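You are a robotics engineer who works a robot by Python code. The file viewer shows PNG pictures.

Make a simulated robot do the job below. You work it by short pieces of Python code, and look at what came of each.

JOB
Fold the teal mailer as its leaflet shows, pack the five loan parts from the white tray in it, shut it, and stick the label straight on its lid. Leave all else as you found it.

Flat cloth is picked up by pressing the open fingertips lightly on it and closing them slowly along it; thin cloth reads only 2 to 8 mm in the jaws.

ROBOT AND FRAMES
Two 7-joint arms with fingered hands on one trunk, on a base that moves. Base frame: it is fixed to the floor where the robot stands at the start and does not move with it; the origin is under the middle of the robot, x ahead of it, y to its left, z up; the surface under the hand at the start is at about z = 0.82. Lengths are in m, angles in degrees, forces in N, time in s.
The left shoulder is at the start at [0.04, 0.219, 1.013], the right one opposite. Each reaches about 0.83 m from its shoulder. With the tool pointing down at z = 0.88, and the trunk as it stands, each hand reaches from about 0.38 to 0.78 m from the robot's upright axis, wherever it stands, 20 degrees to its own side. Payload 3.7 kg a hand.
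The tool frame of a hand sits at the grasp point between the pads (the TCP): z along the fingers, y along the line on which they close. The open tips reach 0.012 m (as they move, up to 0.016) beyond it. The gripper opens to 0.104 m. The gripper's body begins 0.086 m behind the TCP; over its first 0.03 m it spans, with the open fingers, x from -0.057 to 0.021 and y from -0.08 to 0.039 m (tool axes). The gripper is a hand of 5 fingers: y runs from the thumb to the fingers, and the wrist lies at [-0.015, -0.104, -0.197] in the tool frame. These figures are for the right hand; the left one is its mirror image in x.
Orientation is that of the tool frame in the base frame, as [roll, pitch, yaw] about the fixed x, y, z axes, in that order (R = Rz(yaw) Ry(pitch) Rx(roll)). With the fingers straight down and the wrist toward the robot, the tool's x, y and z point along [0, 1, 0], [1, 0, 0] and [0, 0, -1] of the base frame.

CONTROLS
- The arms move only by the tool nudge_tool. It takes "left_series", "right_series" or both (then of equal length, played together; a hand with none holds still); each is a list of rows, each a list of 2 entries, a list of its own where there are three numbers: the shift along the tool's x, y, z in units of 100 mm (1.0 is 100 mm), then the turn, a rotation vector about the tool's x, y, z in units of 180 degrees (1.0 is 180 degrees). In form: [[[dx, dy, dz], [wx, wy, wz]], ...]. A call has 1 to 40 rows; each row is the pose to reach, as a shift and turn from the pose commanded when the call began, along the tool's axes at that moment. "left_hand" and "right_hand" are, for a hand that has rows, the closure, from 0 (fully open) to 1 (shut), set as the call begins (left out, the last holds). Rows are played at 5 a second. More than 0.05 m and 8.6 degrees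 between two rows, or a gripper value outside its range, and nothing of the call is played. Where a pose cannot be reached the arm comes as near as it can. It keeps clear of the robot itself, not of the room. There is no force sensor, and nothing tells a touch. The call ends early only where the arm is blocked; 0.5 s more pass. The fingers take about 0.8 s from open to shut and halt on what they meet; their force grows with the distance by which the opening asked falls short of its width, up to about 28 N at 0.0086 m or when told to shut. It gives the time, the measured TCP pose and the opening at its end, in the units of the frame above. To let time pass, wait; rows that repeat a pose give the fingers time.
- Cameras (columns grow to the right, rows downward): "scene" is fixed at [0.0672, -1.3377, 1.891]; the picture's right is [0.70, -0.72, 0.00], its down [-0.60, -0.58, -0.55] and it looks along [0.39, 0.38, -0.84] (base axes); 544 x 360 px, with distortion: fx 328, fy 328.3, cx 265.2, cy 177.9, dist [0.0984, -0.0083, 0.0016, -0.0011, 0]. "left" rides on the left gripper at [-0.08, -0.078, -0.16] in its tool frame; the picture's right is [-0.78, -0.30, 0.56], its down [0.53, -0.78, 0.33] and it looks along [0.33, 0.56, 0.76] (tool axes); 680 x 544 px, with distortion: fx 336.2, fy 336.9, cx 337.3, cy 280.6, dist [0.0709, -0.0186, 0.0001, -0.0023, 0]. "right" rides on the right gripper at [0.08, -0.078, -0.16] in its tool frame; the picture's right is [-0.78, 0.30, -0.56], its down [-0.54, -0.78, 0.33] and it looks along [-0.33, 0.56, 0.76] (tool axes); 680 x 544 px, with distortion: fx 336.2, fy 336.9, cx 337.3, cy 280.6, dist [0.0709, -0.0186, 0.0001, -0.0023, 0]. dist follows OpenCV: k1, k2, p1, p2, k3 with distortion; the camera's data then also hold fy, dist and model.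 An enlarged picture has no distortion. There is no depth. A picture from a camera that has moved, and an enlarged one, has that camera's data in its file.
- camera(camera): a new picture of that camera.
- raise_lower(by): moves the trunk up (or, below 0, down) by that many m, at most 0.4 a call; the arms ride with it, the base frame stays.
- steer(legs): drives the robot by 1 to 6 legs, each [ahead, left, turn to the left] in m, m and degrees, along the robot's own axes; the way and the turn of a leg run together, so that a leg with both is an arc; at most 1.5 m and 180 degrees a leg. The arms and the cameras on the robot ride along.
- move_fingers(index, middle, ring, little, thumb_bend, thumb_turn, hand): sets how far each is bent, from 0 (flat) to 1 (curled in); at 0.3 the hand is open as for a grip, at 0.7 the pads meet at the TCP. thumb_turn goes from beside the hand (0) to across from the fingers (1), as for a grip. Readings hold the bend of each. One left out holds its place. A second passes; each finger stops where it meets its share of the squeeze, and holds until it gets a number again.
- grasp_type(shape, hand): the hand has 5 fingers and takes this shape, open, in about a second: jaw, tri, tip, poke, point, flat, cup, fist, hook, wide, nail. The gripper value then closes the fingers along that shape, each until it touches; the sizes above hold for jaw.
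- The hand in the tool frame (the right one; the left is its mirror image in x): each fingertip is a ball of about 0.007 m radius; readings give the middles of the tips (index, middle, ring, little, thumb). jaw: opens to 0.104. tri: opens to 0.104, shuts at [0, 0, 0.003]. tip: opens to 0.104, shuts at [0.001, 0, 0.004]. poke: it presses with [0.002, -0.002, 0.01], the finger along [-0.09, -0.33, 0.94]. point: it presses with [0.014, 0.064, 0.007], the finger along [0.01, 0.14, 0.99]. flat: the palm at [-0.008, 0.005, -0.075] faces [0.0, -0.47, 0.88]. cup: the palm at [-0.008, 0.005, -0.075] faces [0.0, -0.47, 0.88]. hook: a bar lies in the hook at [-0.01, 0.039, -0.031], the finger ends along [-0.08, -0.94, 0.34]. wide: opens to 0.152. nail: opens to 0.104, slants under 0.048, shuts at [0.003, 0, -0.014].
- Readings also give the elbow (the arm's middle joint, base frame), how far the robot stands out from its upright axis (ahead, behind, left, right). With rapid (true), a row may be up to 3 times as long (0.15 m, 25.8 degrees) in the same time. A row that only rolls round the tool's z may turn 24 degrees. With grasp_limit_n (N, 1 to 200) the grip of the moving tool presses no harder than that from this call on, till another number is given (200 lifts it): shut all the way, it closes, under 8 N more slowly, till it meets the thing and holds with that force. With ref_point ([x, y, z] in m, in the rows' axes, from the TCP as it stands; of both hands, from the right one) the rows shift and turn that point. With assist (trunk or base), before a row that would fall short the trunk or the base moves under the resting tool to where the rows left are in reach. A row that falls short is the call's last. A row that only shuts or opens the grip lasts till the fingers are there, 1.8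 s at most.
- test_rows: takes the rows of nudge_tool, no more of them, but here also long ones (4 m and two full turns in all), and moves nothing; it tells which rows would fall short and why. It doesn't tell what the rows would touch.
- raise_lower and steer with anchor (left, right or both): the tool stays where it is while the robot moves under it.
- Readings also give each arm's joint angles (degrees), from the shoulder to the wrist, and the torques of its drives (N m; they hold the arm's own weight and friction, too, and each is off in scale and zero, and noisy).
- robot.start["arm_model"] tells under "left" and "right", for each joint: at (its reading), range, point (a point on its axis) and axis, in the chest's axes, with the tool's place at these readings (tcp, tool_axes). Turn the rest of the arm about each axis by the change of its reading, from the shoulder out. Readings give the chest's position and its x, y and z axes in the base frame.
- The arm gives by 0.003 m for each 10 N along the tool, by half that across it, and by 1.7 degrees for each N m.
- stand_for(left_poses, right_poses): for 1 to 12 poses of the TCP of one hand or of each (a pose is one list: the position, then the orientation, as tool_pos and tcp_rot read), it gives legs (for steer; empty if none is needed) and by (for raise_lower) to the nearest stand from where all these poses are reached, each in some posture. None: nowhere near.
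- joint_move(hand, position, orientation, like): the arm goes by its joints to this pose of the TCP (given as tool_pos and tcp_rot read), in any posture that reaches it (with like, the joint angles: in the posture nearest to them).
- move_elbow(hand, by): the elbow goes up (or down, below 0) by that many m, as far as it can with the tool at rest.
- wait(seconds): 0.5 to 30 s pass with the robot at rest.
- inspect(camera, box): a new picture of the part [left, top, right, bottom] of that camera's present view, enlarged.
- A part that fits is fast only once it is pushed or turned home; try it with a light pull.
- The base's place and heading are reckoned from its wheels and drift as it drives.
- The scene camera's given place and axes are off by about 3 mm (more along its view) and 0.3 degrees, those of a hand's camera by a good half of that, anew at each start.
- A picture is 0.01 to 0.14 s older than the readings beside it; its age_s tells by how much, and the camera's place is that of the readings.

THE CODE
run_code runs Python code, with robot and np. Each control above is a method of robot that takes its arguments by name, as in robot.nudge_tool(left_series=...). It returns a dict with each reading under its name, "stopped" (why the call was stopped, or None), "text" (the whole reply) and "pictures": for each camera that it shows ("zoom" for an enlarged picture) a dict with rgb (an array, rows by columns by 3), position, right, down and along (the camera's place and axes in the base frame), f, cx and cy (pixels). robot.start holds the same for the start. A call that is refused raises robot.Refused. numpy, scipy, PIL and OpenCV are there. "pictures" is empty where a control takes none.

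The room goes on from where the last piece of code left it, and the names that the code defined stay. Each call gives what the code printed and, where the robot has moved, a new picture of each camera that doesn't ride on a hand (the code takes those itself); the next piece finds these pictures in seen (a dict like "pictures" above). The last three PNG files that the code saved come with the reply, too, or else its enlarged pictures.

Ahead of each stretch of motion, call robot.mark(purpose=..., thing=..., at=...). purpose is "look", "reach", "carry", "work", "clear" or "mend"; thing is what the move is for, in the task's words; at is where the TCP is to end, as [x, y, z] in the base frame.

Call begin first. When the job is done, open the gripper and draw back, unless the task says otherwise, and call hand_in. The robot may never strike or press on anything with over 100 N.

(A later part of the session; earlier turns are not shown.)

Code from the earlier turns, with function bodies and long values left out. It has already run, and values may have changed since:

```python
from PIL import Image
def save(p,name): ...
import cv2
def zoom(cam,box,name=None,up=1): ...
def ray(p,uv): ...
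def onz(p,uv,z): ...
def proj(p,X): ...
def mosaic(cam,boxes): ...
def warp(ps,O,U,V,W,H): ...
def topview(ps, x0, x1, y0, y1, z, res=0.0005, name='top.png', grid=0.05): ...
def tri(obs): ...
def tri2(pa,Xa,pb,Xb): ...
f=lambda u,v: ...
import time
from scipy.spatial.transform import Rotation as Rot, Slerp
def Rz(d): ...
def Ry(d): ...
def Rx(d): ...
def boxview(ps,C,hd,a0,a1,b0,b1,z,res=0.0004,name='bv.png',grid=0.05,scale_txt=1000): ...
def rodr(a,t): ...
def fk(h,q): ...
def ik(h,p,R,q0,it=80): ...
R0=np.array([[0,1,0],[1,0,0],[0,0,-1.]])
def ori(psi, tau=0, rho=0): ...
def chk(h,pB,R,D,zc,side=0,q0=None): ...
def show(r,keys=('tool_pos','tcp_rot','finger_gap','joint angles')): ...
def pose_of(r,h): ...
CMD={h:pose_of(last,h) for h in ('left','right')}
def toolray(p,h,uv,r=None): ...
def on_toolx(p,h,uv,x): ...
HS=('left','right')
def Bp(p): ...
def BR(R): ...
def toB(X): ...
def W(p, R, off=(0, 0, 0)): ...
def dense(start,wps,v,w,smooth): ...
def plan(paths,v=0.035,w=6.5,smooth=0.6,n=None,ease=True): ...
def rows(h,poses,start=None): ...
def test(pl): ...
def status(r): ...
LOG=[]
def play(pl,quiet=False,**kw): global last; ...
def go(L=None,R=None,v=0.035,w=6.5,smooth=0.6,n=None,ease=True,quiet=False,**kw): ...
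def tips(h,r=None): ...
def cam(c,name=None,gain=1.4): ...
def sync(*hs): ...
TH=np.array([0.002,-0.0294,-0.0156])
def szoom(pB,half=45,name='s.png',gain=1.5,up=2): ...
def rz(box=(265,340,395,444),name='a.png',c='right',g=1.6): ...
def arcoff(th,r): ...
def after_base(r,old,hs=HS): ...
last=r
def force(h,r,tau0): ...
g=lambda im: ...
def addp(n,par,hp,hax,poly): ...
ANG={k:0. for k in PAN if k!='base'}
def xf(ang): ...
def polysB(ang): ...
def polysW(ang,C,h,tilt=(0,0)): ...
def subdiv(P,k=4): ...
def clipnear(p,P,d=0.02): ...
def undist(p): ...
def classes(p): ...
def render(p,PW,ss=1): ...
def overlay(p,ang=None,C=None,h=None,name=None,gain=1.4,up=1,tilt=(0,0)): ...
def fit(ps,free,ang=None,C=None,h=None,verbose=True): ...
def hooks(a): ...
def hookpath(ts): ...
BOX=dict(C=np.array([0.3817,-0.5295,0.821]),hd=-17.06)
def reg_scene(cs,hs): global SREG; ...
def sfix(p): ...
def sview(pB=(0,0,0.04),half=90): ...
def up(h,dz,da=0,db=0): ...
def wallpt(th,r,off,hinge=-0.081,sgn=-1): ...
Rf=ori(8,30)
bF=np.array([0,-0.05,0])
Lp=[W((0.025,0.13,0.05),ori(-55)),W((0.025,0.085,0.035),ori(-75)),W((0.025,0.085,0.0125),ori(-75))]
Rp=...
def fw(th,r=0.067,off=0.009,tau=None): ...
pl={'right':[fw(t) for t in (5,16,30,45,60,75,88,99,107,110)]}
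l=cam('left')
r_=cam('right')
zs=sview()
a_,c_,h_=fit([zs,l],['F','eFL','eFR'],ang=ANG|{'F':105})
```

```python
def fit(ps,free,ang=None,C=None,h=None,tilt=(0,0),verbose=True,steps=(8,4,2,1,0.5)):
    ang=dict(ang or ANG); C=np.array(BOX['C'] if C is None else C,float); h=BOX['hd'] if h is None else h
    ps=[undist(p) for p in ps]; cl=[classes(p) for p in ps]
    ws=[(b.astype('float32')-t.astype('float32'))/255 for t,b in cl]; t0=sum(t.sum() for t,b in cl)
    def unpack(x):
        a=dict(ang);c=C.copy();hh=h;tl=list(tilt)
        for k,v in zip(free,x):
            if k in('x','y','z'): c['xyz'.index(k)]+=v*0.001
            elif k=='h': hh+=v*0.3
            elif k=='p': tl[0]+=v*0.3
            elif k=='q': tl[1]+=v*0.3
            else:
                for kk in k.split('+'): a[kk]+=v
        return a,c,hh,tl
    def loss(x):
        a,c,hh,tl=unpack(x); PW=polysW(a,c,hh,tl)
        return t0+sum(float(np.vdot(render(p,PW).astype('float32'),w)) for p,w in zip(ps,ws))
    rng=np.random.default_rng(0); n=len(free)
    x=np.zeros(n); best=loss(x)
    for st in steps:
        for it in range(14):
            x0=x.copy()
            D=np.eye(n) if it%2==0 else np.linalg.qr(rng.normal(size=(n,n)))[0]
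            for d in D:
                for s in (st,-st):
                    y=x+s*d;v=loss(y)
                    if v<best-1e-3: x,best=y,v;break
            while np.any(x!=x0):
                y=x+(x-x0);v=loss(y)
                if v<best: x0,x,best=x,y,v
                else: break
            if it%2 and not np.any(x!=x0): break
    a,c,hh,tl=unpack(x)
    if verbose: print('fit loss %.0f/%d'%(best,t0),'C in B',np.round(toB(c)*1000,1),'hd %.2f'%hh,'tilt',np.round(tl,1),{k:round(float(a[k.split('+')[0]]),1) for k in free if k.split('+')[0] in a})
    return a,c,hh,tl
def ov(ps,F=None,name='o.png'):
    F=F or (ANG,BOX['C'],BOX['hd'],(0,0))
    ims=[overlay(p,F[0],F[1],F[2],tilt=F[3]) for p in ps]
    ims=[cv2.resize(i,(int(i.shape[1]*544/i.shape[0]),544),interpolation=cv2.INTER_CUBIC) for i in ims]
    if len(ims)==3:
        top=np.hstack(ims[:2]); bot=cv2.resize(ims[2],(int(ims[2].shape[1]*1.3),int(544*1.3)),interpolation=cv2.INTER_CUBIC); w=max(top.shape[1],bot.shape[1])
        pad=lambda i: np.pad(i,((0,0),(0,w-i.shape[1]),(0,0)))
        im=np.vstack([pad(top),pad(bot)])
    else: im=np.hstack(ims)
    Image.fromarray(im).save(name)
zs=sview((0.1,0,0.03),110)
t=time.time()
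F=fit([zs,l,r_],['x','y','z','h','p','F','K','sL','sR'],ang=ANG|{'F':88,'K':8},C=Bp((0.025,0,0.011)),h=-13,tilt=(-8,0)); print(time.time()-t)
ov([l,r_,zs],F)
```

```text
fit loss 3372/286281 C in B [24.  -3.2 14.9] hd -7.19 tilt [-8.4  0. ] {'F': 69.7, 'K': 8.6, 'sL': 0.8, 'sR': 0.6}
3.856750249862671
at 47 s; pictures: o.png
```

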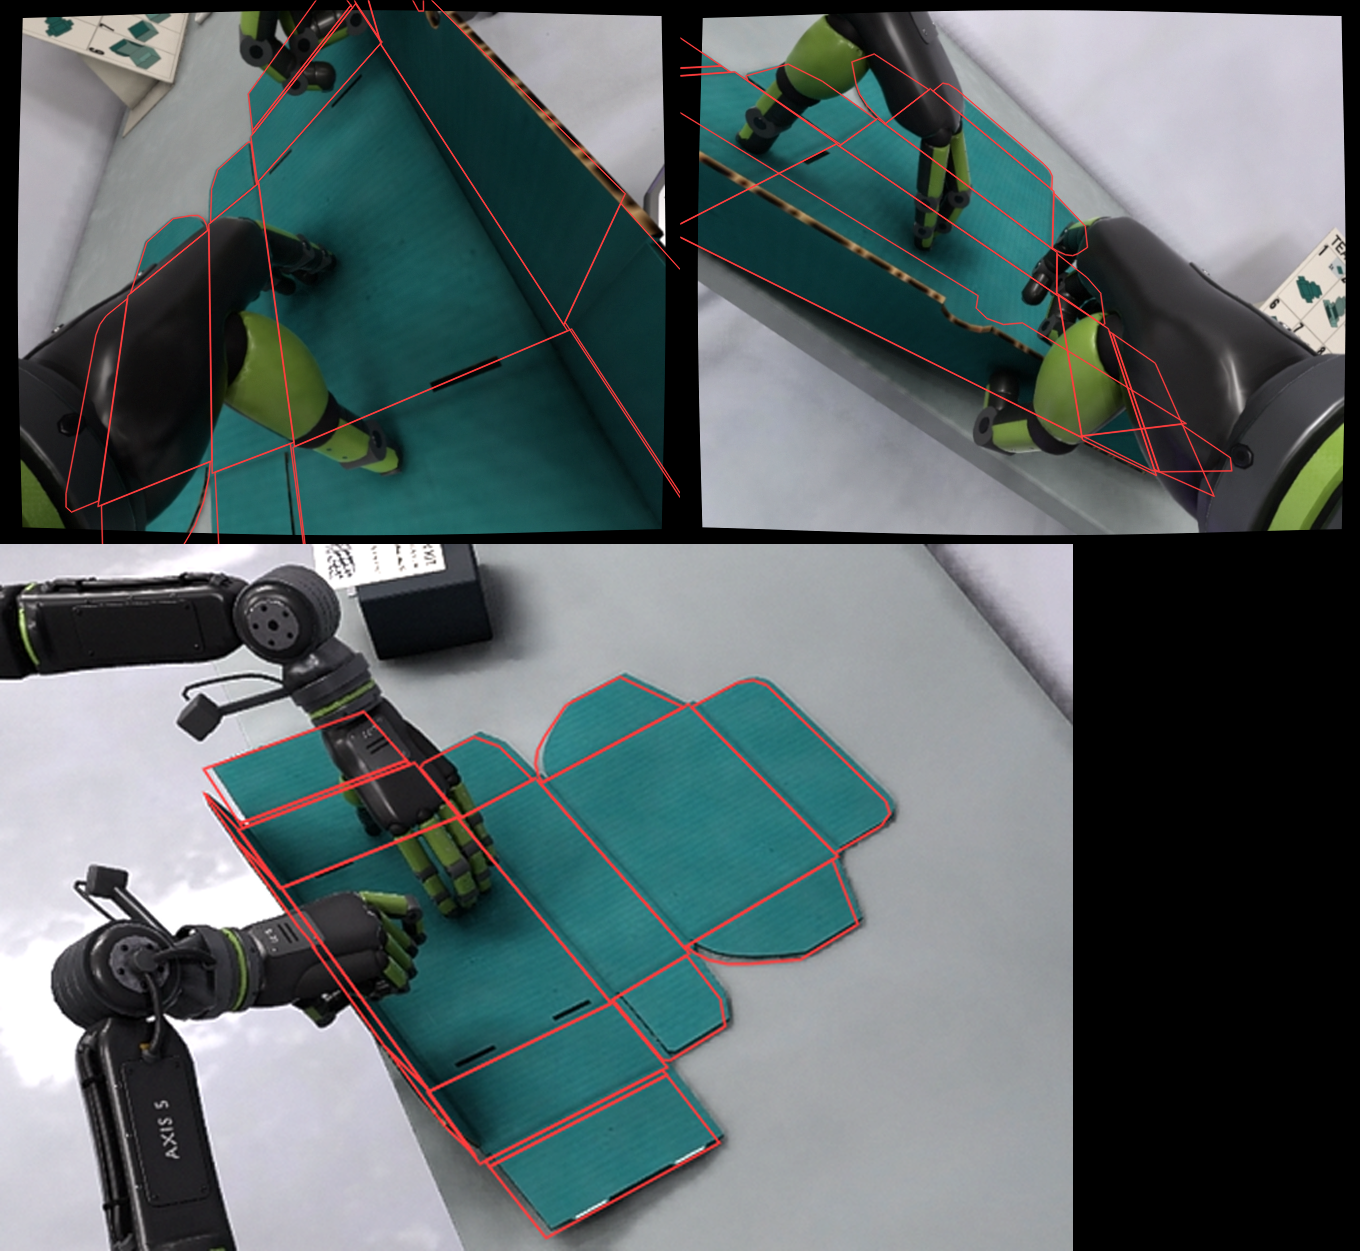

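```python
def gravfeat(h,q):
    pp,RR,P,AX=fk(h,q); g=np.array([0,0,9.81])
    pts=[(0.5*(P[1]+P[3]),2),(P[3],3),(0.5*(P[3]+P[5]),4),(P[5],5),(P[5]+0.4*(pp-P[5]),6)]
    Fm=np.zeros((7,len(pts)))
    for k,(c,j) in enumerate(pts):
        for i in range(j+1): Fm[i,k]=AX[i]@np.cross(c-P[i],g)
    return Fm
for i,r in enumerate(LOG): print(i,r['clock'],r['left_joint torques'],r['right_joint torques'])
FREE={'left':[robot.start,LOG[0],LOG[6],LOG[10]],'right':[robot.start,LOG[0],LOG[1],LOG[4],LOG[6],LOG[10],LOG[11]]}
def fitgrav():
    global GM; GM={}
    for h in HS:
        A=np.vstack([np.c_[gravfeat(h,r[h+'_joint angles']),np.eye(7)] for r in FREE[h]]); y=np.concatenate([r[h+'_joint torques'] for r in FREE[h]])
        reg=np.diag([0.05]*5+[0.5]*7); x=np.linalg.lstsq(np.vstack([A,reg]),np.r_[y,np.zeros(12)],rcond=None)[0]; GM[h]=x
        print(h,x,'res',np.round((A@x-y).reshape(-1,7).std(0),2))
fitgrav()
def extF(h,r=None,pt=(0,0,0)):
    r=r or last; q=r[h+'_joint angles']; pp,RR,P,AX=fk(h,q); J=np.cross(AX,pp+RR@np.array(pt)-P)
    d=np.array(r[h+'_joint torques'])-np.c_[gravfeat(h,q),np.eye(7)]@GM[h]; w=np.array([1,1,1,1.5,2,2,2])
    F=np.linalg.lstsq(J*w[:,None],d*w,rcond=None)[0]
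    return np.round(F,1)   # force the hand exerts, chest axes
print(extF('left',pt=(0,0.03,0)),extF('right',pt=TH)); print(extF('left',LOG[11],pt=(0,0.03,0)),extF('right',LOG[11],pt=TH))
```

```text
0 11.7 [23.69, 1.2, 8.42, 1.55, 0.24, 0.84, 0.24] [9.18, -0.45, 3.05, 3.97, -0.38, 0.53, -0.28]
1 12.9 [20.84, 0.66, 6.88, 0.76, 0.19, 0.79, 0.04] [8.97, -1.26, 2.73, 3.76, -0.42, 0.51, -0.22]
2 13.6 [21.1, 0.75, 6.92, 1.45, 0.09, 0.72, 0.12] [7.13, -0.34, 2.45, 3.43, -0.54, 0.33, -0.15]
3 14.7 [20.33, 1.43, 6.5, 1.07, 0.07, 0.7, 0.08] [8.61, -0.44, 2.66, 4.25, -0.5, 0.52, -0.15]
4 16.2 [19.82, 1.93, 6.5, 1.79, 0.23, 0.15, 0.14] [9.61, -0.45, 2.66, 4.2, -0.47, 0.5, -0.22]
5 16.8 [18.66, 1.51, 5.86, 0.51, 0.12, -0.18, 0.19] [8.95, -0.01, 2.63, 3.74, -0.41, 0.51, -0.17]
6 22.1 [23.14, 4.38, 8.05, 1.01, -0.29, 0.95, 0.07] [21.04, 0.04, 0.11, 4.67, 0.25, 0.68, -0.16]
7 25.8 [21.39, 4.76, 7.65, 0.95, -0.26, 0.73, 0.12] [21.61, -0.48, 1.57, 3.81, 0.26, 0.55, -0.25]
8 27.7 [19.93, 4.6, 6.63, 0.79, -0.15, 0.5, 0.03] [18.83, -0.24, 3.47, 3.25, 0.2, 0.22, -0.24]
9 31.6 [15.09, 5.57, 6.83, 0.72, 0.03, 0.1, 0.0] [14.99, 1.69, 4.53, 2.58, -0.09, 0.2, -0.24]
10 38.0 [18.62, 5.34, 9.25, 0.64, -0.27, 0.84, 0.08] [15.76, 1.16, 5.66, 3.12, -0.1, 0.35, -0.17]
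11 44.4 [21.79, 3.36, 8.38, 1.76, 0.4, 0.73, 0.19] [9.17, -3.74, 3.61, 5.02, -0.71, 0.37, -0.24]
12 46.9 [12.46, 2.41, 1.78, 1.37, 0.5, -1.45, 0.32] [15.22, -4.61, 4.57, 4.69, -1.07, 1.96, 0.14]
left [ 1.3059  2.6753 -0.0072  0.4699  2.2676  2.4832 -0.9469 -0.4364 -1.5436 -0.09    0.0825  0.0443] res [0.2  0.64 0.18 0.66 0.2  0.04 0.07]
right [ 0.8652  1.7148  0.8695  0.1027  1.545   0.7501 -0.0688 -0.3033 -0.6205  0.175  -0.0077 -0.2669] res [0.41 0.37 0.33 0.26 0.09 0.07 0.05]
[ -6.5  -2.2 -14.5] [4.9 4.2 2.5]
[ 0.8  0.1 -1.3] [0.4 0.3 0.1]
at 47 s; pictures: none, as the robot has not moved
```

```python
wp=[W((-0.09,-0.052,0.06),ori(8,18),TH),W((-0.115,-0.052,0.062),ori(8,18),TH),W((-0.125,-0.052,0.068),ori(8,18),TH)]
robot.mark(purpose='mend',thing='front wall of the mailer',at=list(wp[-1][0]))
play({'right':wp}); print(extF('left',pt=(0,0.03,0)),extF('right',pt=TH))
def snap(pB=(0.08,0,0.03),half=105):
    global l,r_,zs
    l=cam('left');r_=cam('right'); zs=sview(pB,half); return [l,r_,zs]
S=snap()
F=fit(S,['x','y','h','F'],ang=ANG|{'F':55},C=Bp((0.028,0,0)),h=-8); ov(S,F)
```

```text
t=48.3 
  l B [23.8 84.4 14.4] err [-1.2 -0.6  1.9] 0.8deg gap 0.0978 q [ 58  42 -59  76  94 -68 -53] elb z 1.029
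  r B [-93.1 -51.4  61. ] err [-0.9 -2.  -1.2] 0.2deg gap 0.0425 q [ 35   7 -65 119 -12 -98  56] elb z 0.8956
[ 1.6  0.2 -0.5] [-0.6 -1.   0.8]
fit loss 4544/335225 C in B [30.1  0.1  0. ] hd -7.05 tilt [0 0] {'F': 32.6}
at 49 s; pictures: scene, o.png
```

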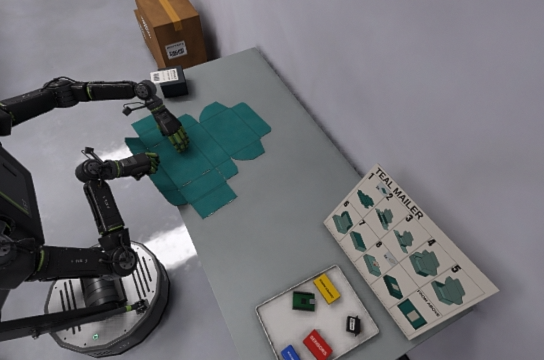

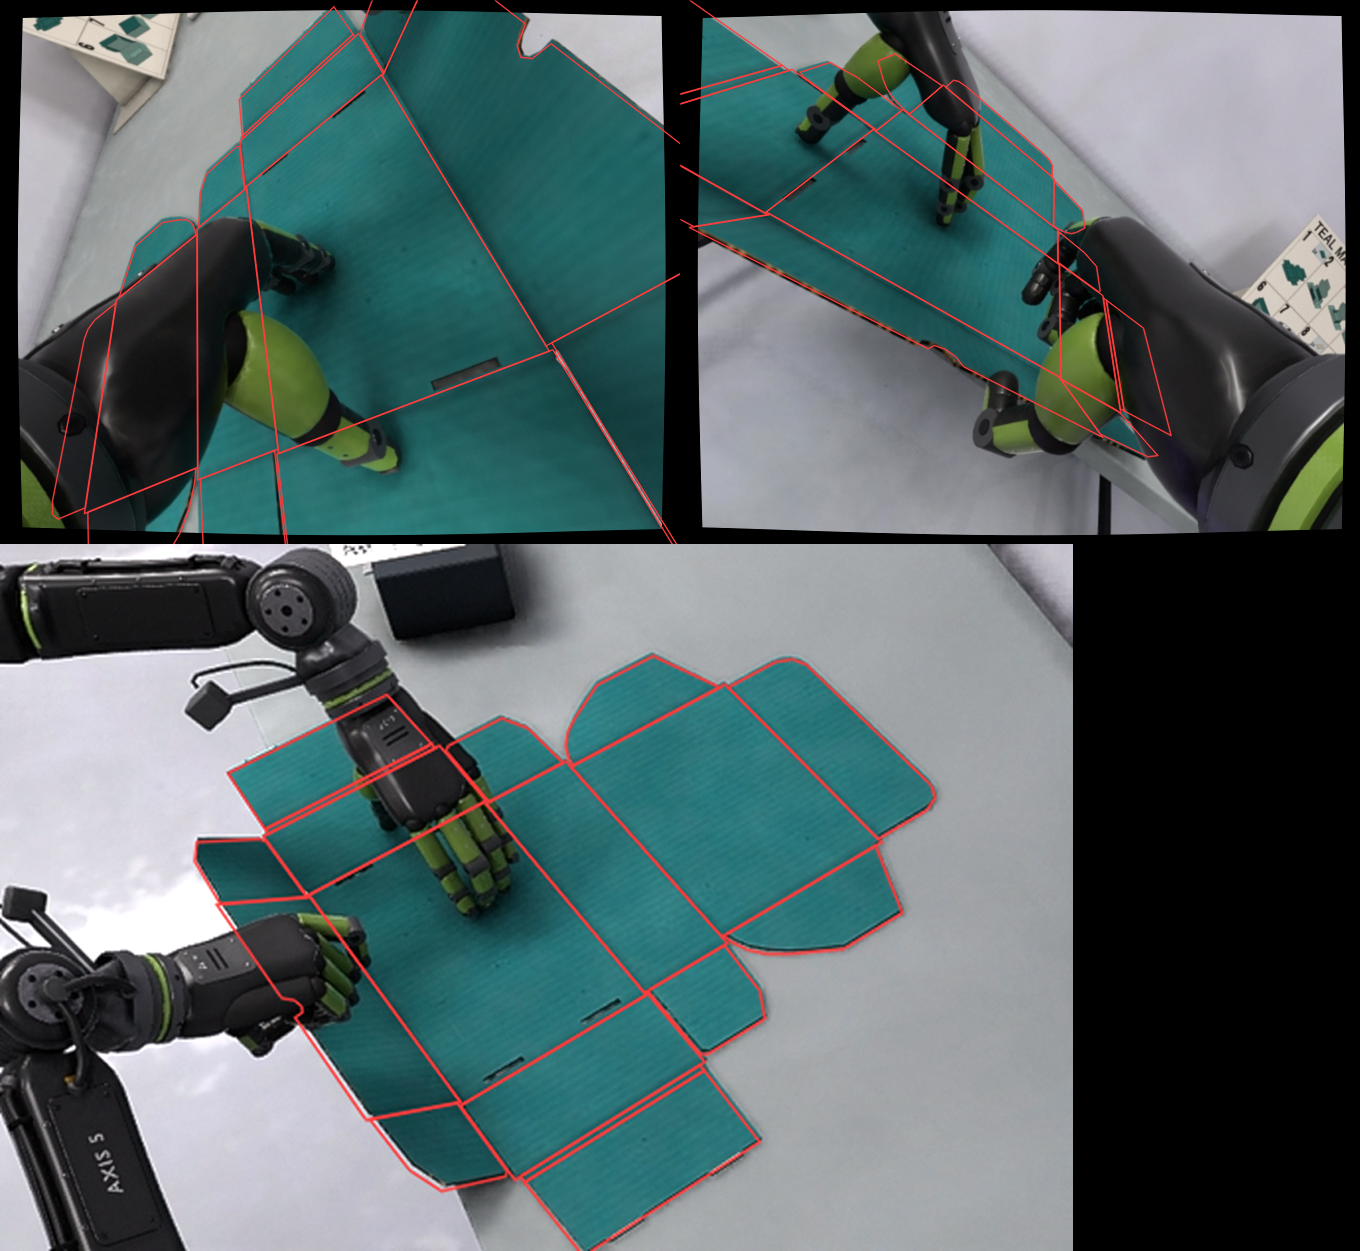

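```python
TB=dict(C=BOX['C'].copy(),hd=BOX['hd'])   # table-aligned reference; its edge is at a=-0.057
def setbox(F,z=0.821):
    BOX['C']=np.array([F[1][0],F[1][1],z]);BOX['hd']=F[2];ANG.update(F[0])
setbox(F); sync('right')
bF=np.array([0,-0.04,0])
def fw(th,r=0.067,off=0.009,tau=None): return W(wallpt(th,r,off)+bF,ori(0,30-14*min(max(th-25,0),90)/90 if tau is None else tau),TH)
print(toB(CMD['left'][0]),tips('right')[4])
H=lambda z: W((0.012,0.056,z),ori(-83))
pl={'left':[up('left',0.009),H(0.021),H(0.013),H(0.0085)],
    'right':[W((-0.172,-0.04,0.05),ori(0,23),TH),W((-0.176,-0.04,0.028),ori(0,28),TH),W((-0.163,-0.04,0.018),ori(0,30),TH),fw(26)]}
print(test(pl)[:100])
robot.mark(purpose='reach',thing='front wall of the mailer',at=list(pl['right'][-1][0]))
play(pl); print(extF('left',pt=(0,0.03,0)),tips('left')*1000,tips('right')[4]*1000)
S=snap(); ov(S)
```

```text
[0.0097 0.0845 0.0125] [-0.1632 -0.0259  0.0662]
every row is in reach
left fingertips at the last pose, as now bent (base frame): [[0.422, -0.542, 0
t=49.9 
  l B [10.5 56.6 12.4] err [-1.5  0.6  3.9] 0.7deg gap 0.1037 q [ 58  39 -59  77  91 -66 -47] elb z 1.0228
  r B [-111.2  -41.8   24.3] err [0.7 0.2 0.9] 0.2deg gap 0.0425 q [ 31  14 -72 116 -26 -81  65] elb z 0.8827
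[ 0.2 -0.7 -5.1] [[ 12.1075  -2.6686  10.0019]
 [ 28.5175  -0.9092   9.262 ]
 [ 45.3467   0.5617  13.7279]
 [ 60.1881   5.5929  32.2435]
 [  3.4676 116.2541   9.6663]] [-144.104   -40.3932   22.7574]
at 50 s; pictures: scene, o.png
```

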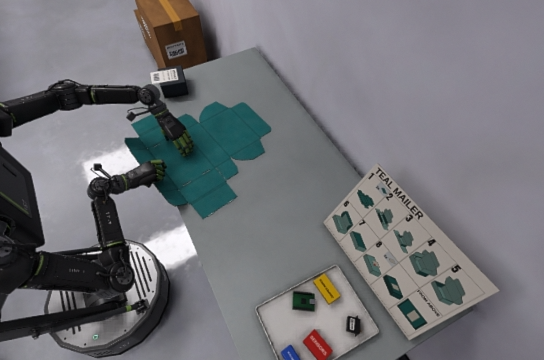

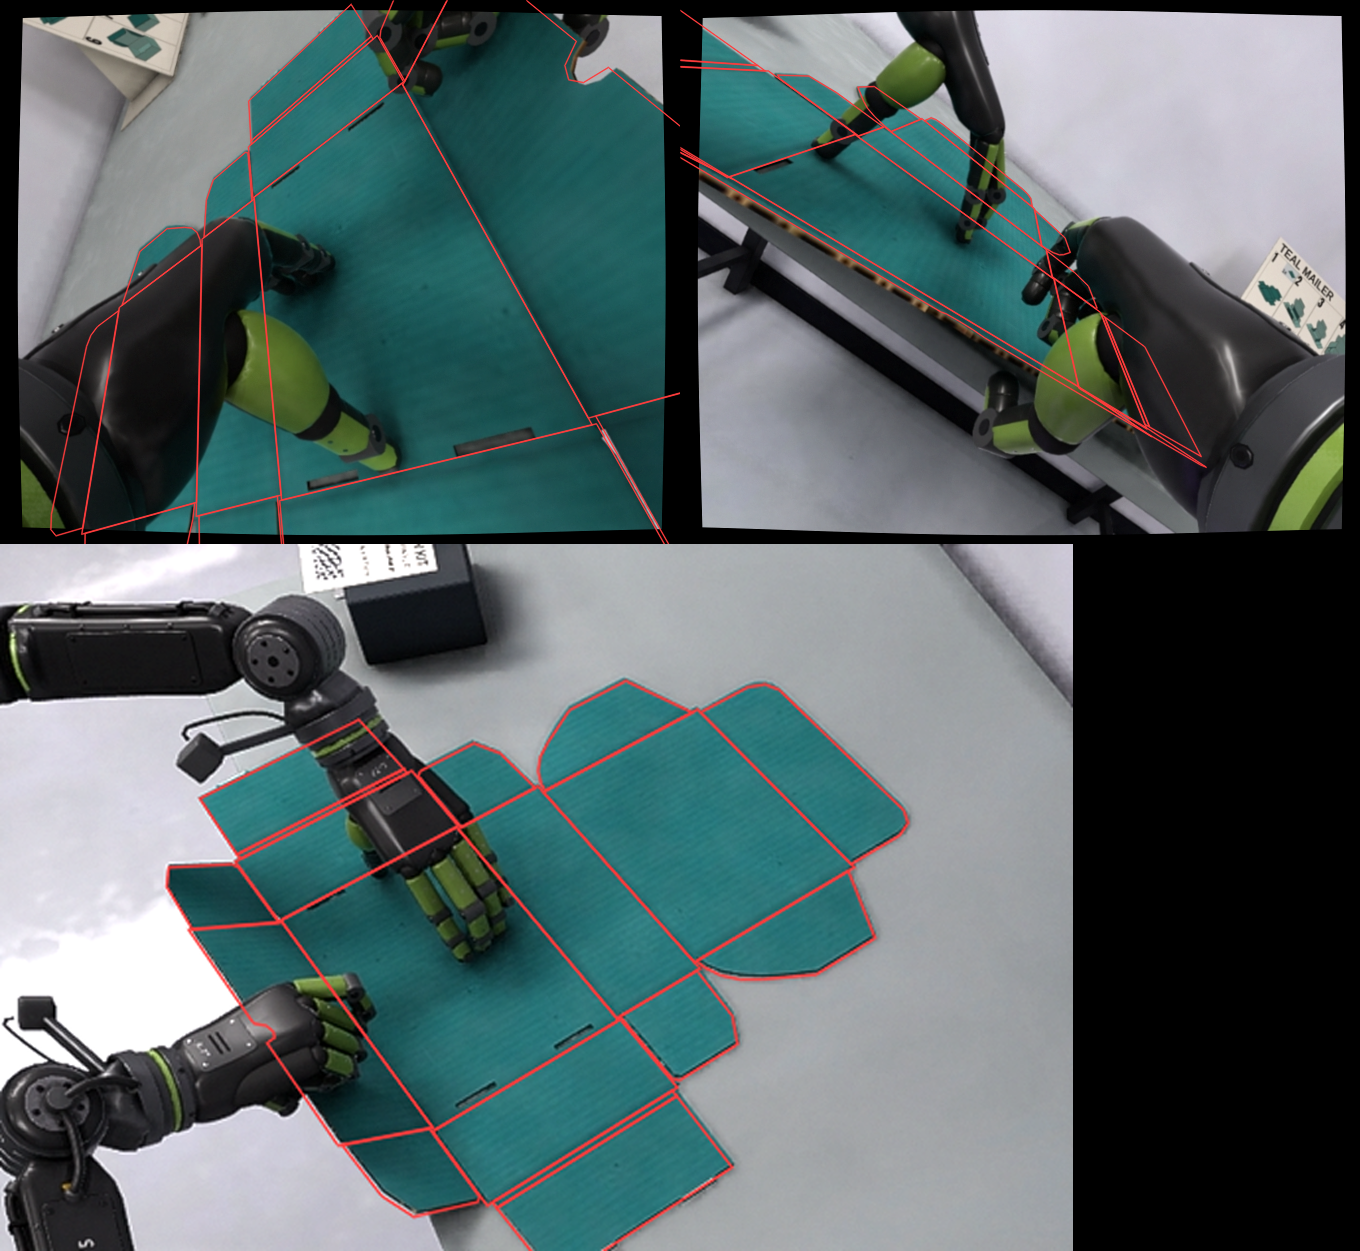

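```python
pl={'right':[fw(t) for t in (28,34,46,60,74,88,100,111,119,122)]}
pl['left']=[H(0.005)]+[H(0.003)]*9
robot.mark(purpose='work',thing='front wall of the mailer',at=list(pl['right'][-1][0]))
play(pl); print(extF('left',pt=(0,0.03,0)),extF('right',pt=TH),tips('right')[4]*1000)
S=snap(); F=fit(S,['x','y','h','F'],ang=ANG|{'F':118}); ov(S,F)
```

```text
t=52.4 
  l B [11.8 55.5 11.2] err [-0.2 -0.5  8.2] 1.3deg gap 0.0943 q [ 59  39 -60  76  92 -64 -48] elb z 1.0256
  r B [-20.2 -41.1  58.2] err [0.3 0.9 2.5] 0.4deg gap 0.0425 q [ 46   5 -59  98   1 -82  53] elb z 0.939
[ -3.3  -1.5 -13.9] [ 3.9 -0.1  0.3] [-51.8281 -40.1168  65.6305]
fit loss 3788/265233 C in B [ 3.5 -0.1  0. ] hd -5.47 tilt [0 0] {'F': 117.9}
at 54 s; pictures: scene, o.png
```

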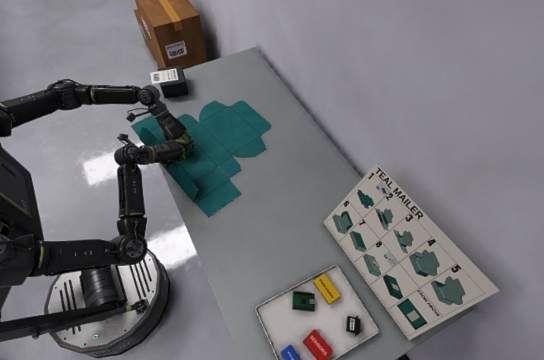

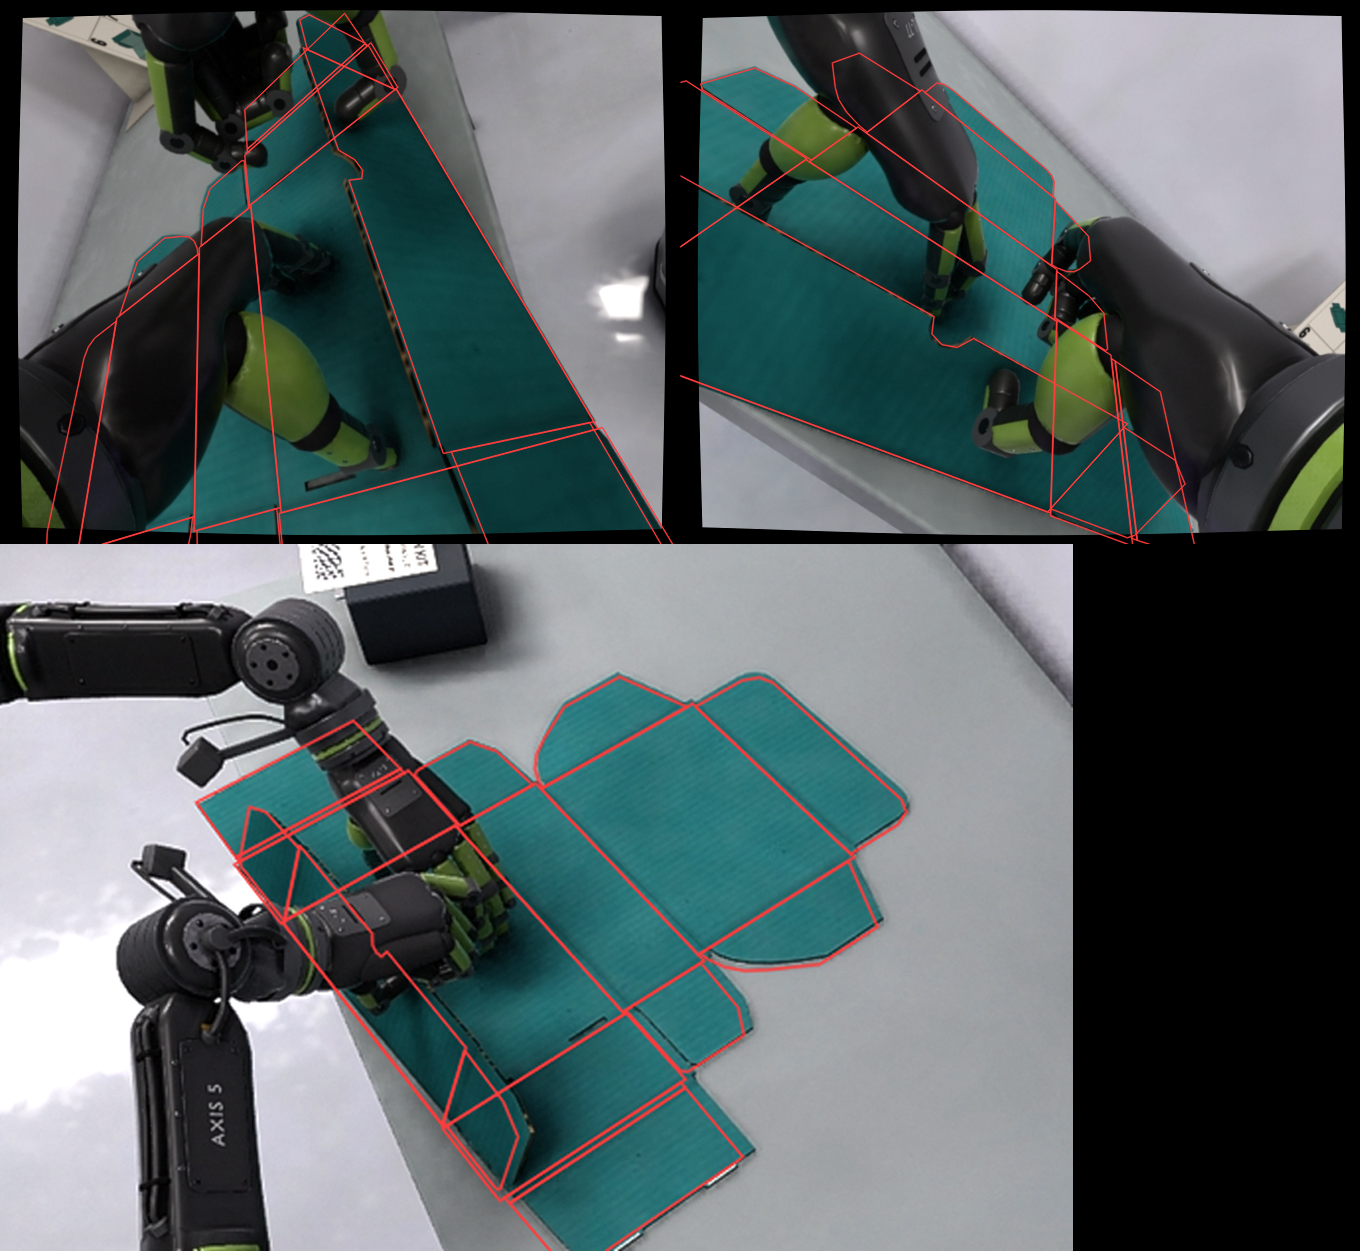

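```python
setbox(F)
pl={'right':[fw(108,0.069),fw(92,0.074),fw(78,0.079,tau=20),fw(70,0.085,tau=22)]}
robot.mark(purpose='clear',thing='front wall of the mailer',at=list(pl['right'][-1][0]))
play(pl)
S=snap(); F=fit(S,['x','y','h','F'],ang=ANG|{'F':82}); ov(S,F)
for p in S: fit([p],['x','y','h','F'],*F)
```

```text
t=56.0 
  l B [ 9.6 54.4 11.9] err [-0.5 -1.4  8.9] 1.6deg gap 0.0947 q [ 59  39 -60  76  92 -64 -48] elb z 1.0256
  r B [-85.5 -41.5  76.1] err [-0.1  0.5  1.8] 0.1deg gap 0.0422 q [ 40  10 -63 115  -7 -88  55] elb z 0.913
fit loss 3699/228922 C in B [ 0.1 -2.6  0. ] hd -4.41 tilt [0 0] {'F': 87.0}
fit loss 868/113343 C in B [  0.6 -10.4   0. ] hd -4.81 tilt [0 0] {'F': 86.0}
fit loss 812/65682 C in B [-1.4 -1.   0. ] hd -4.88 tilt [0 0] {'F': 58.5}
fit loss 153/49897 C in B [ 5.4 -1.8  0. ] hd -4.41 tilt [0 0] {'F': 86.2}
at 58 s; pictures: scene, o.png
```

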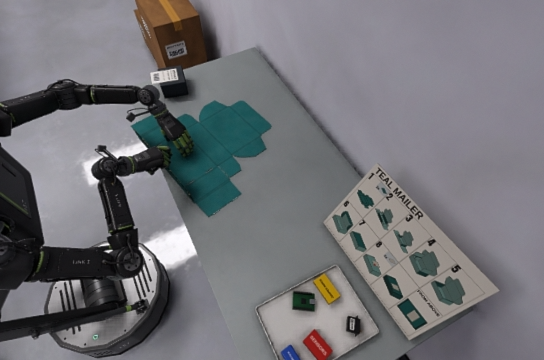

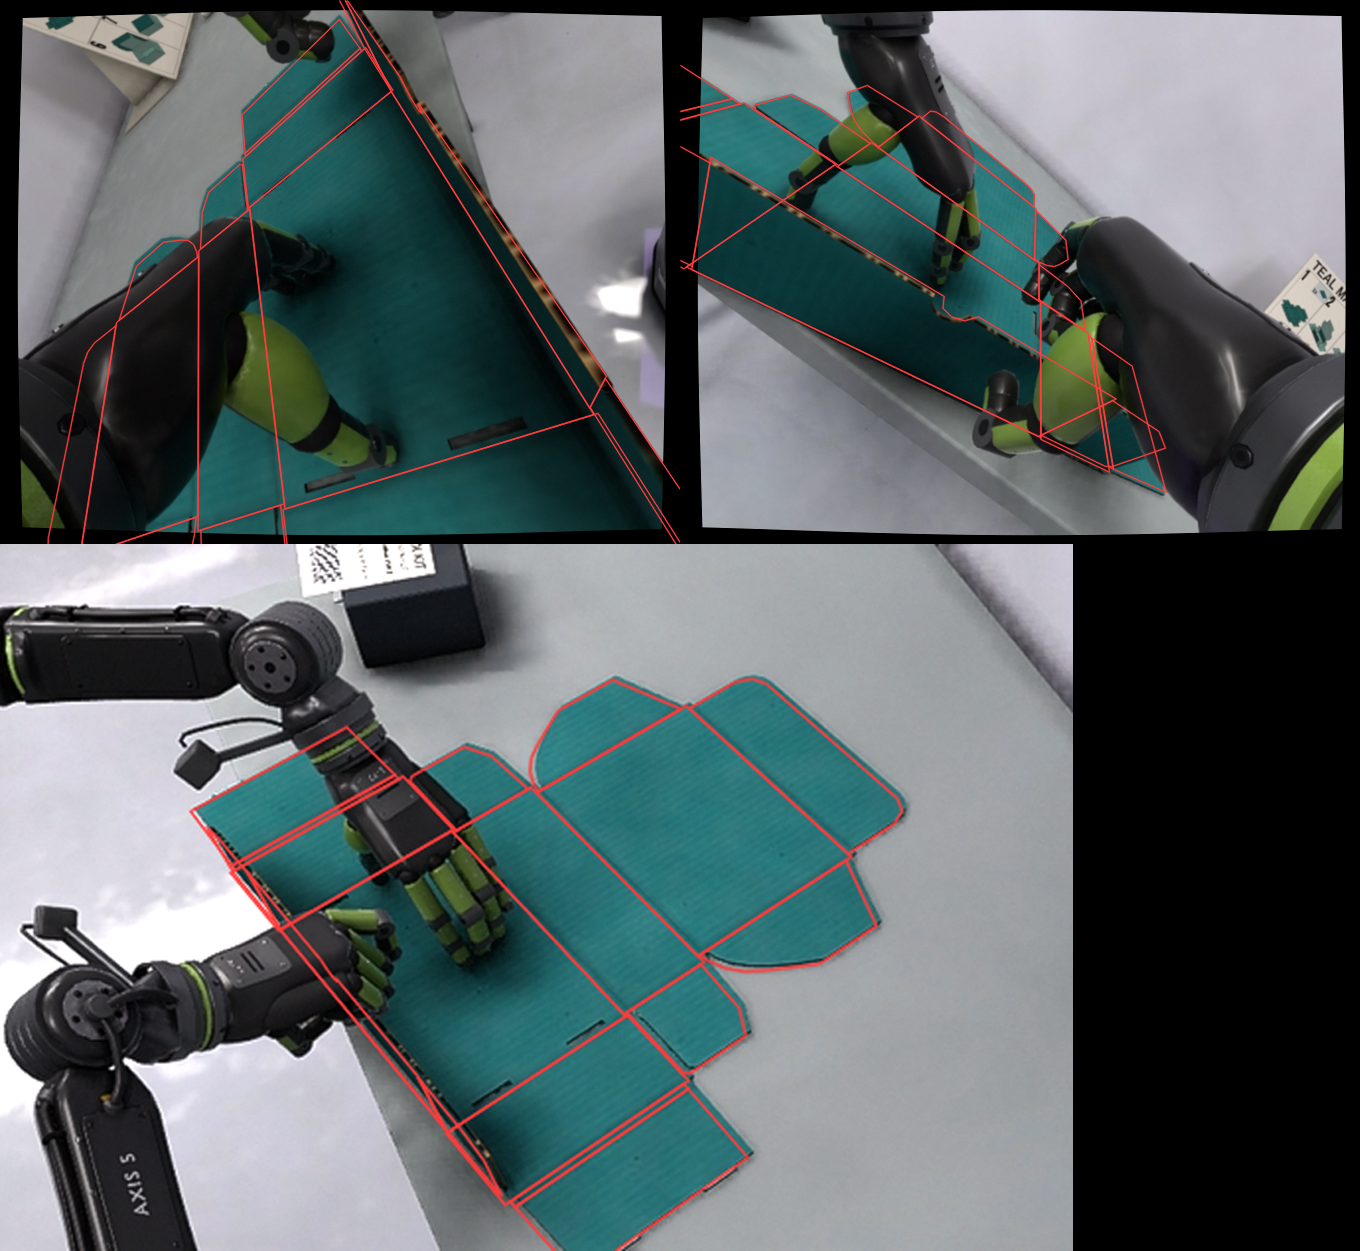

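```python
setbox((F[0],Bp((0.002,-0.002,0)),-4.5)); ANG['F']=86
def T_(p,R,off=(0,0,0),ref=None):
    ref=ref or TB; Rw=Rz(ref['hd'])@R; return (ref['C']+Rz(ref['hd'])@np.array(p,float)-Rw@np.array(off,float),Rw)
CMD['left']=(CMD['left'][0],CMD['left'][1])
Lp=[up('left',0.06,0,0.005),W((-0.03,0.05,0.115),ori(-55)),W((-0.084,0.03,0.115),ori(0,3)),W((-0.084,0.03,0.075),ori(0,3))]
Rp=[up('right',0.035,0,-0.02),T_((-0.02,-0.26,0.14),ori(35,10)),T_((0.07,-0.38,0.12),ori(50,0))]
pl=plan({'left':Lp,'right':Rp},smooth=0.8)
for a,b in zip(pl['left'],pl['right']): print(np.round(toB(a[0])*1000),np.round(toB(b[0])*1000))
print(test(pl)[:200])
```

```text
[ 9. 59. 21.] [-88. -46.  84.]
[ 7. 61. 49.] [-89. -60.  98.]
[ 3. 60. 68.] [-91. -77. 109.]
[-5. 58. 81.] [-93. -97. 115.]
[-12.  56.  91.] [ -96. -118.  119.]
[-20.  53. 102.] [ -98. -140.  123.]
[-28.  51. 110.] [-101. -162.  127.]
[-34.  48. 114.] [-104. -183.  130.]
[-40.  46. 115.] [-106. -205.  134.]
[-46.  44. 115.] [-106. -226.  136.]
[-53.  42. 115.] [-104. -247.  137.]
[-59.  39. 115.] [ -98. -268.  135.]
[-65.  37. 115.] [ -89. -288.  133.]
[-71.  35. 115.] [ -80. -308.  130.]
[-76.  33. 114.] [ -71. -328.  127.]
[-81.  31. 107.] [ -62. -348.  124.]
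[-84.  30.  87.] [ -53. -368.  121.]
[-84.  30.  75.] [ -49. -377.  120.]
every row is in reach
left fingertips at the last pose, as now bent (base frame): [[0.391, -0.514, 0.899], [0.393, -0.497, 0.897], [0.395, -0.481, 0.901], [0.392, -0.465, 0.92], [0.277, -0.499, 0.893]
at 60 s; pictures: scene
```

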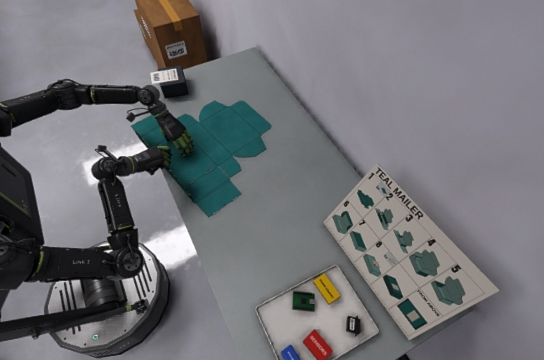

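```python
Lp[-1]=W((-0.085,0.03,0.05),ori(0,3))
robot.mark(purpose='reach',thing='front wall of the mailer',at=list(Lp[-1][0]))
go(L=Lp,R=Rp,smooth=0.8,w=7.5,left_hand=0.4)
r=robot.move_fingers(index=0.0,hand='right'); last=r; print(r['right_fingertips'],r['right_bend'],r['left_fingertips'])
S=snap(); F=fit(S[1:],['x','y','h']); ov(S,F)
for p in S: fit([p],['x','y','h'],*F)
print(tips('left')*1000)
```

```text
t=65.2 
  l B [-86.9  30.9  52.2] err [-1.9  0.9  2.2] 0.7deg gap 0.0613 q [  58   36  -72  122   26 -100   84] elb z 1.0136
  r B [ -48.6 -377.7  120.7] err [ 0.6 -0.3  0.7] 0.3deg gap 0.0423 q [ 61  42 -39  74  79 -80 -32] elb z 1.0467
[[0.0088, 0.0557, -0.0071], [-0.009, -0.0041, -0.0467], [-0.024, -0.0075, -0.0562], [-0.0359, -0.0083, -0.0605], [0.0016, -0.029, -0.0154]] [0.36, 0.93, 0.95, 0.96, 0.41, 1.0] [[-0.0062, 0.0383, 0.0043], [0.0106, 0.0379, 0.0035], [0.0256, 0.0388, 0.0002], [0.0433, 0.0404, -0.0121], [-0.0002, -0.0394, 0.0023]]
fit loss 2817/113852 C in B [-4.2  1.8  0. ] hd -5.36 tilt [0 0] {}
fit loss 447/107003 C in B [ 0.4 -0.1  0. ] hd -5.15 tilt [0 0] {}
fit loss 268/61563 C in B [-7.5  0.8  0. ] hd -4.74 tilt [0 0] {}
fit loss 413/52289 C in B [ 2.4 -0.9  0. ] hd -4.17 tilt [0 0] {}
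[[ -48.4408   24.3611   50.0317]
 [ -48.7661   41.1699   50.6623]
 [ -47.941    56.1932   53.8751]
 [ -46.8842   73.9935   66.0887]
 [-126.0916   30.8839   47.7746]]
at 66 s; pictures: scene, o.png
```

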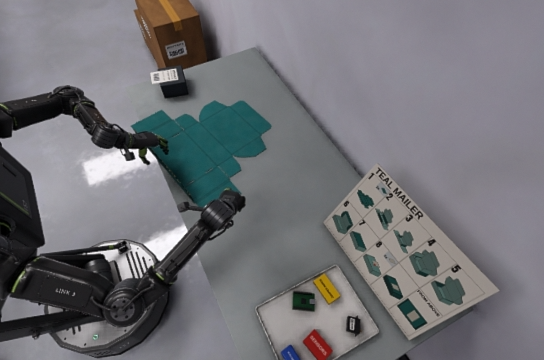

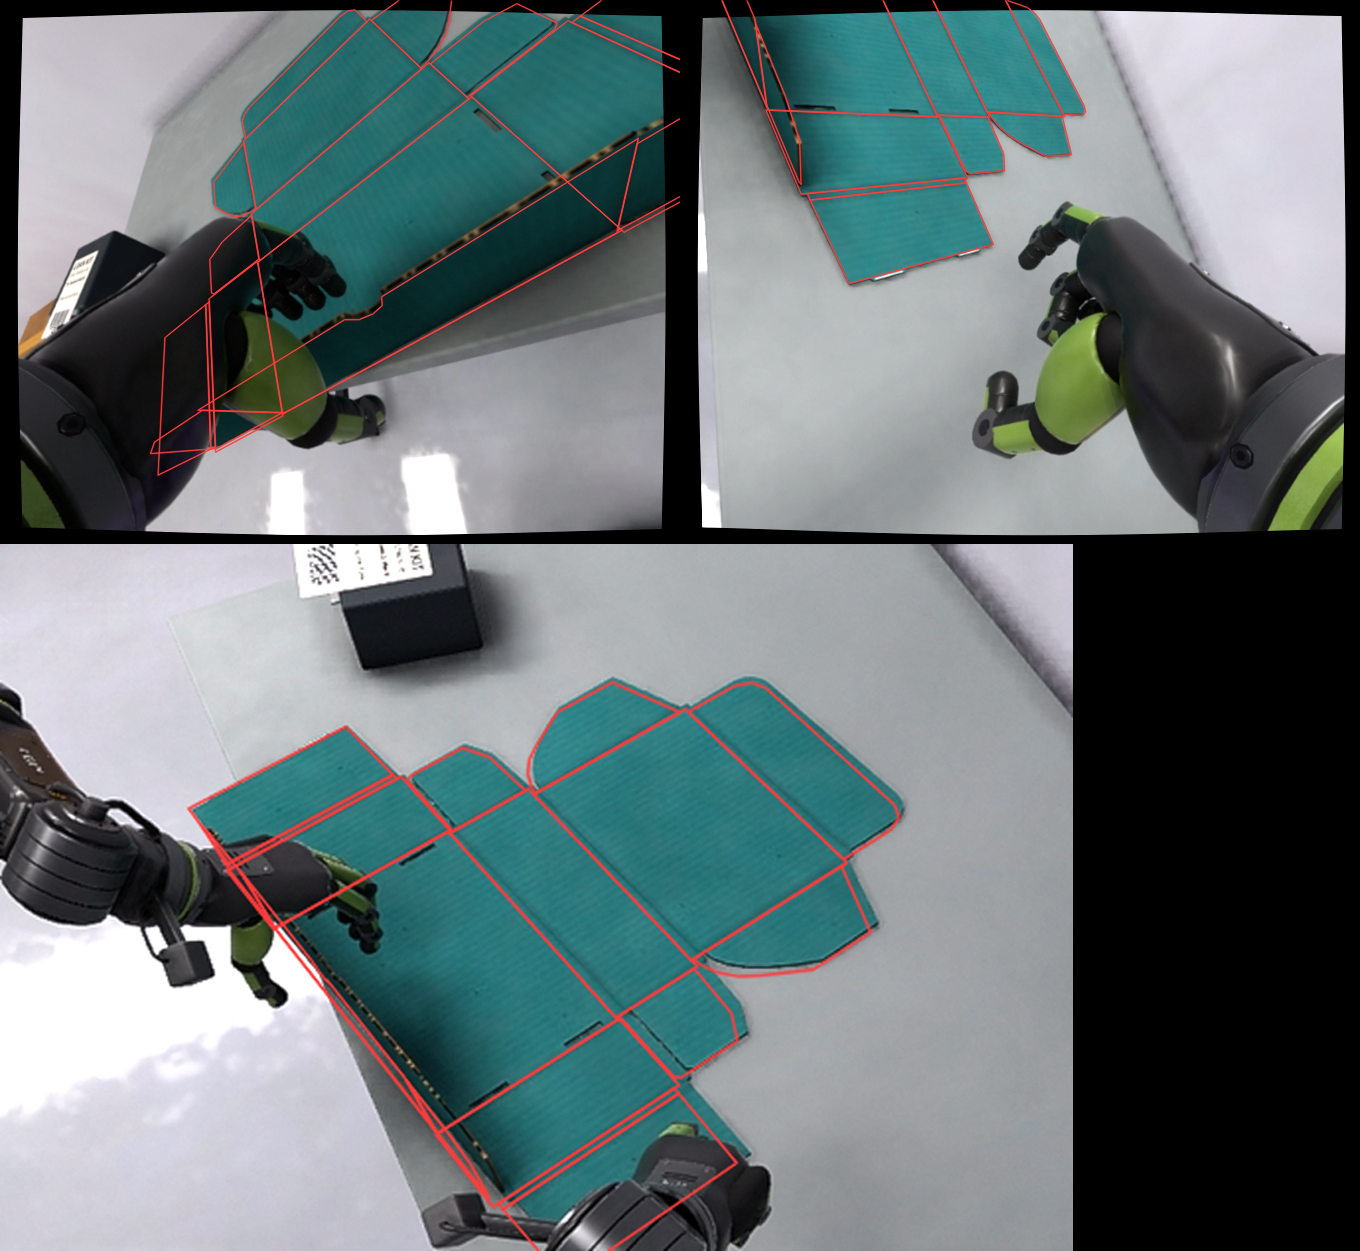

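```python
sync()
robot.mark(purpose='reach',thing='front wall of the mailer',at=list(CMD['left'][0]))
play({'left':[up('left',0,0.002)]},left_hand=1.0,grasp_limit_n=20)
print(last['left_fingertips'],last['right_fingertips'],last['right_bend'])
TB2=dict(C=TB['C']+Rz(TB['hd'])@[0,-0.06,0],hd=TB['hd'])
Lup=T_((-0.08,0.03,0.165),ori(0,3),ref=TB2)
pl=plan({'left':[up('left',0.03),Lup]},v=0.025,w=3); print(len(pl['left']),test(pl)[:300])
```

```text
t=67.1 
  l B [-85.3  31.4  51.5] err [-0.4  0.5 -0.7] 0.6deg gap 0.0461 q [ 58  36 -71 121  26 -99  84] elb z 1.0136
  r B [ -48.6 -377.6  120.6] err [0. 0. 0.] 0.3deg gap 0.0934 q [ 61  42 -39  74  79 -80 -32] elb z 1.0445
[[-0.006, 0.0288, 0.0048], [0.0104, 0.0291, 0.0043], [0.0265, 0.0297, -0.0001], [0.0418, 0.0321, -0.0118], [0.0002, -0.0305, 0.0033]] [[0.0103, 0.0785, -0.0138], [-0.009, -0.0041, -0.0467], [-0.024, -0.0075, -0.0562], [-0.0359, -0.0083, -0.0605], [0.0016, -0.029, -0.0154]] [0.17, 0.93, 0.95, 0.96, 0.41, 1.0]
7 every row is in reach
left fingertips at the last pose, as now bent (base frame): [[0.317, -0.546, 0.984], [0.323, -0.53, 0.984], [0.327, -0.515, 0.988], [0.333, -0.5, 1.0], [0.272, -0.526, 0.982]]
at 68 s; pictures: scene
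```

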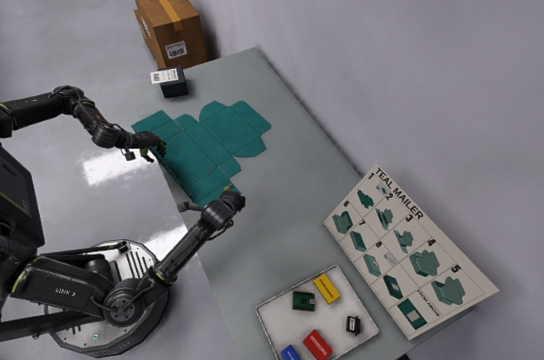

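```python
r=robot.wait(seconds=1.0); last=r; status(r); print(r['left_fingertips'],r['right_fingertips'],r['right_bend'])
l=cam('left','l.png')
```

```text
t=69.7 
  l B [-85.5  31.2  51.5] err [-0.6  0.3 -0.7] 0.7deg gap 0.0 q [ 58  36 -71 122  26 -99  84] elb z 1.0136
  r B [ -48.6 -377.7  120.6] err [ 0.  -0.1  0. ] 0.3deg gap 0.1113 q [ 61  42 -39  74  79 -80 -32] elb z 1.0445
[[-0.0022, 0.0044, 0.004], [0.0109, 0.0039, 0.0031], [0.0272, 0.0029, -0.0003], [0.042, 0.0012, -0.0118], [0.0, -0.0095, 0.003]] [[0.012, 0.0951, -0.0251], [-0.009, -0.0041, -0.0467], [-0.024, -0.0075, -0.0562], [-0.0359, -0.0083, -0.0605], [0.0016, -0.029, -0.0154]] [0.0, 0.93, 0.95, 0.96, 0.41, 1.0]
at 70 s; pictures: scene, l.png
```

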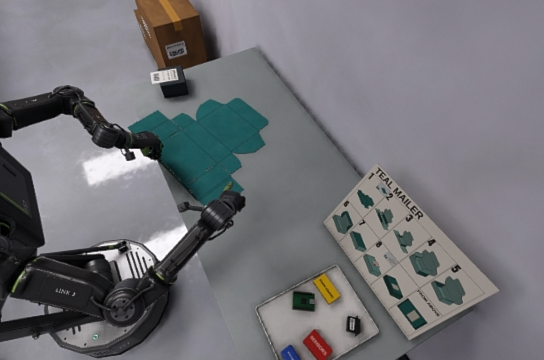

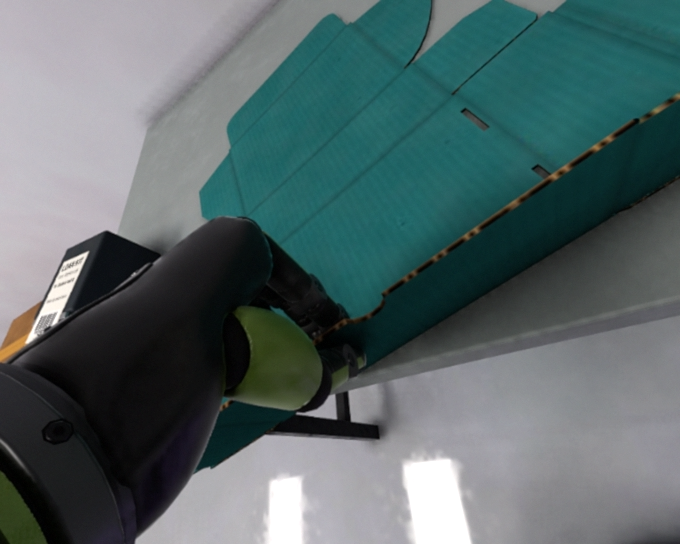

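```python
F=fit([l],['x','y','h'],h=-1); 
Rb=Rz(F[2]); relP=Rb.T@(CMD['left'][0]-F[1]); relR=Rb.T@CMD['left'][1]; print(relP,Rot.from_matrix(relR@R0.T).as_euler('zyx',degrees=True))
Lland=T_(relP,relR,ref=TB2); Lup=(Lland[0]+[0,0,0.115],Lland[1])
robot.mark(purpose='carry',thing='teal mailer',at=list(Lup[0]))
go(L=[up('left',0.03),Lup],v=0.025,w=3)
BOX=dict(C=TB2['C'].copy(),hd=TB2['hd'])
S=snap()
F=fit(S,['x','y','z','h','p','q','F','K','lid','sL+sR'],ang=ANG|{'F':78,'K':4,'sL':-4,'sR':-4},C=Bp((0,0,0.095)),tilt=(-14,0)); ov(S,F)
```

```text
fit loss 480/101102 C in B [6.1 3.5 0. ] hd -1.41 tilt [0 0] {}
[-0.0894  0.0322  0.0522] [-3.0913 -2.9956 -0.1617]
t=71.8 
  l B [-127.7    3.   168.9] err [0.5 1.9 1.7] 0.4deg gap 0.0 q [  75   34  -67  130   48 -104   78] elb z 1.0888
  r B [ -48.6 -377.6  121. ] err [0.  0.  0.4] 0.3deg gap 0.1113 q [ 61  42 -39  74  79 -80 -32] elb z 1.0445
fit loss 3847/226606 C in B [-11.6   9.   87.8] hd -12.19 tilt [-16.1  -0.2] {'F': 196.9, 'K': 6.4, 'lid': -3.8, 'sL+sR': 1.5}
at 72 s; pictures: scene, o.png
```

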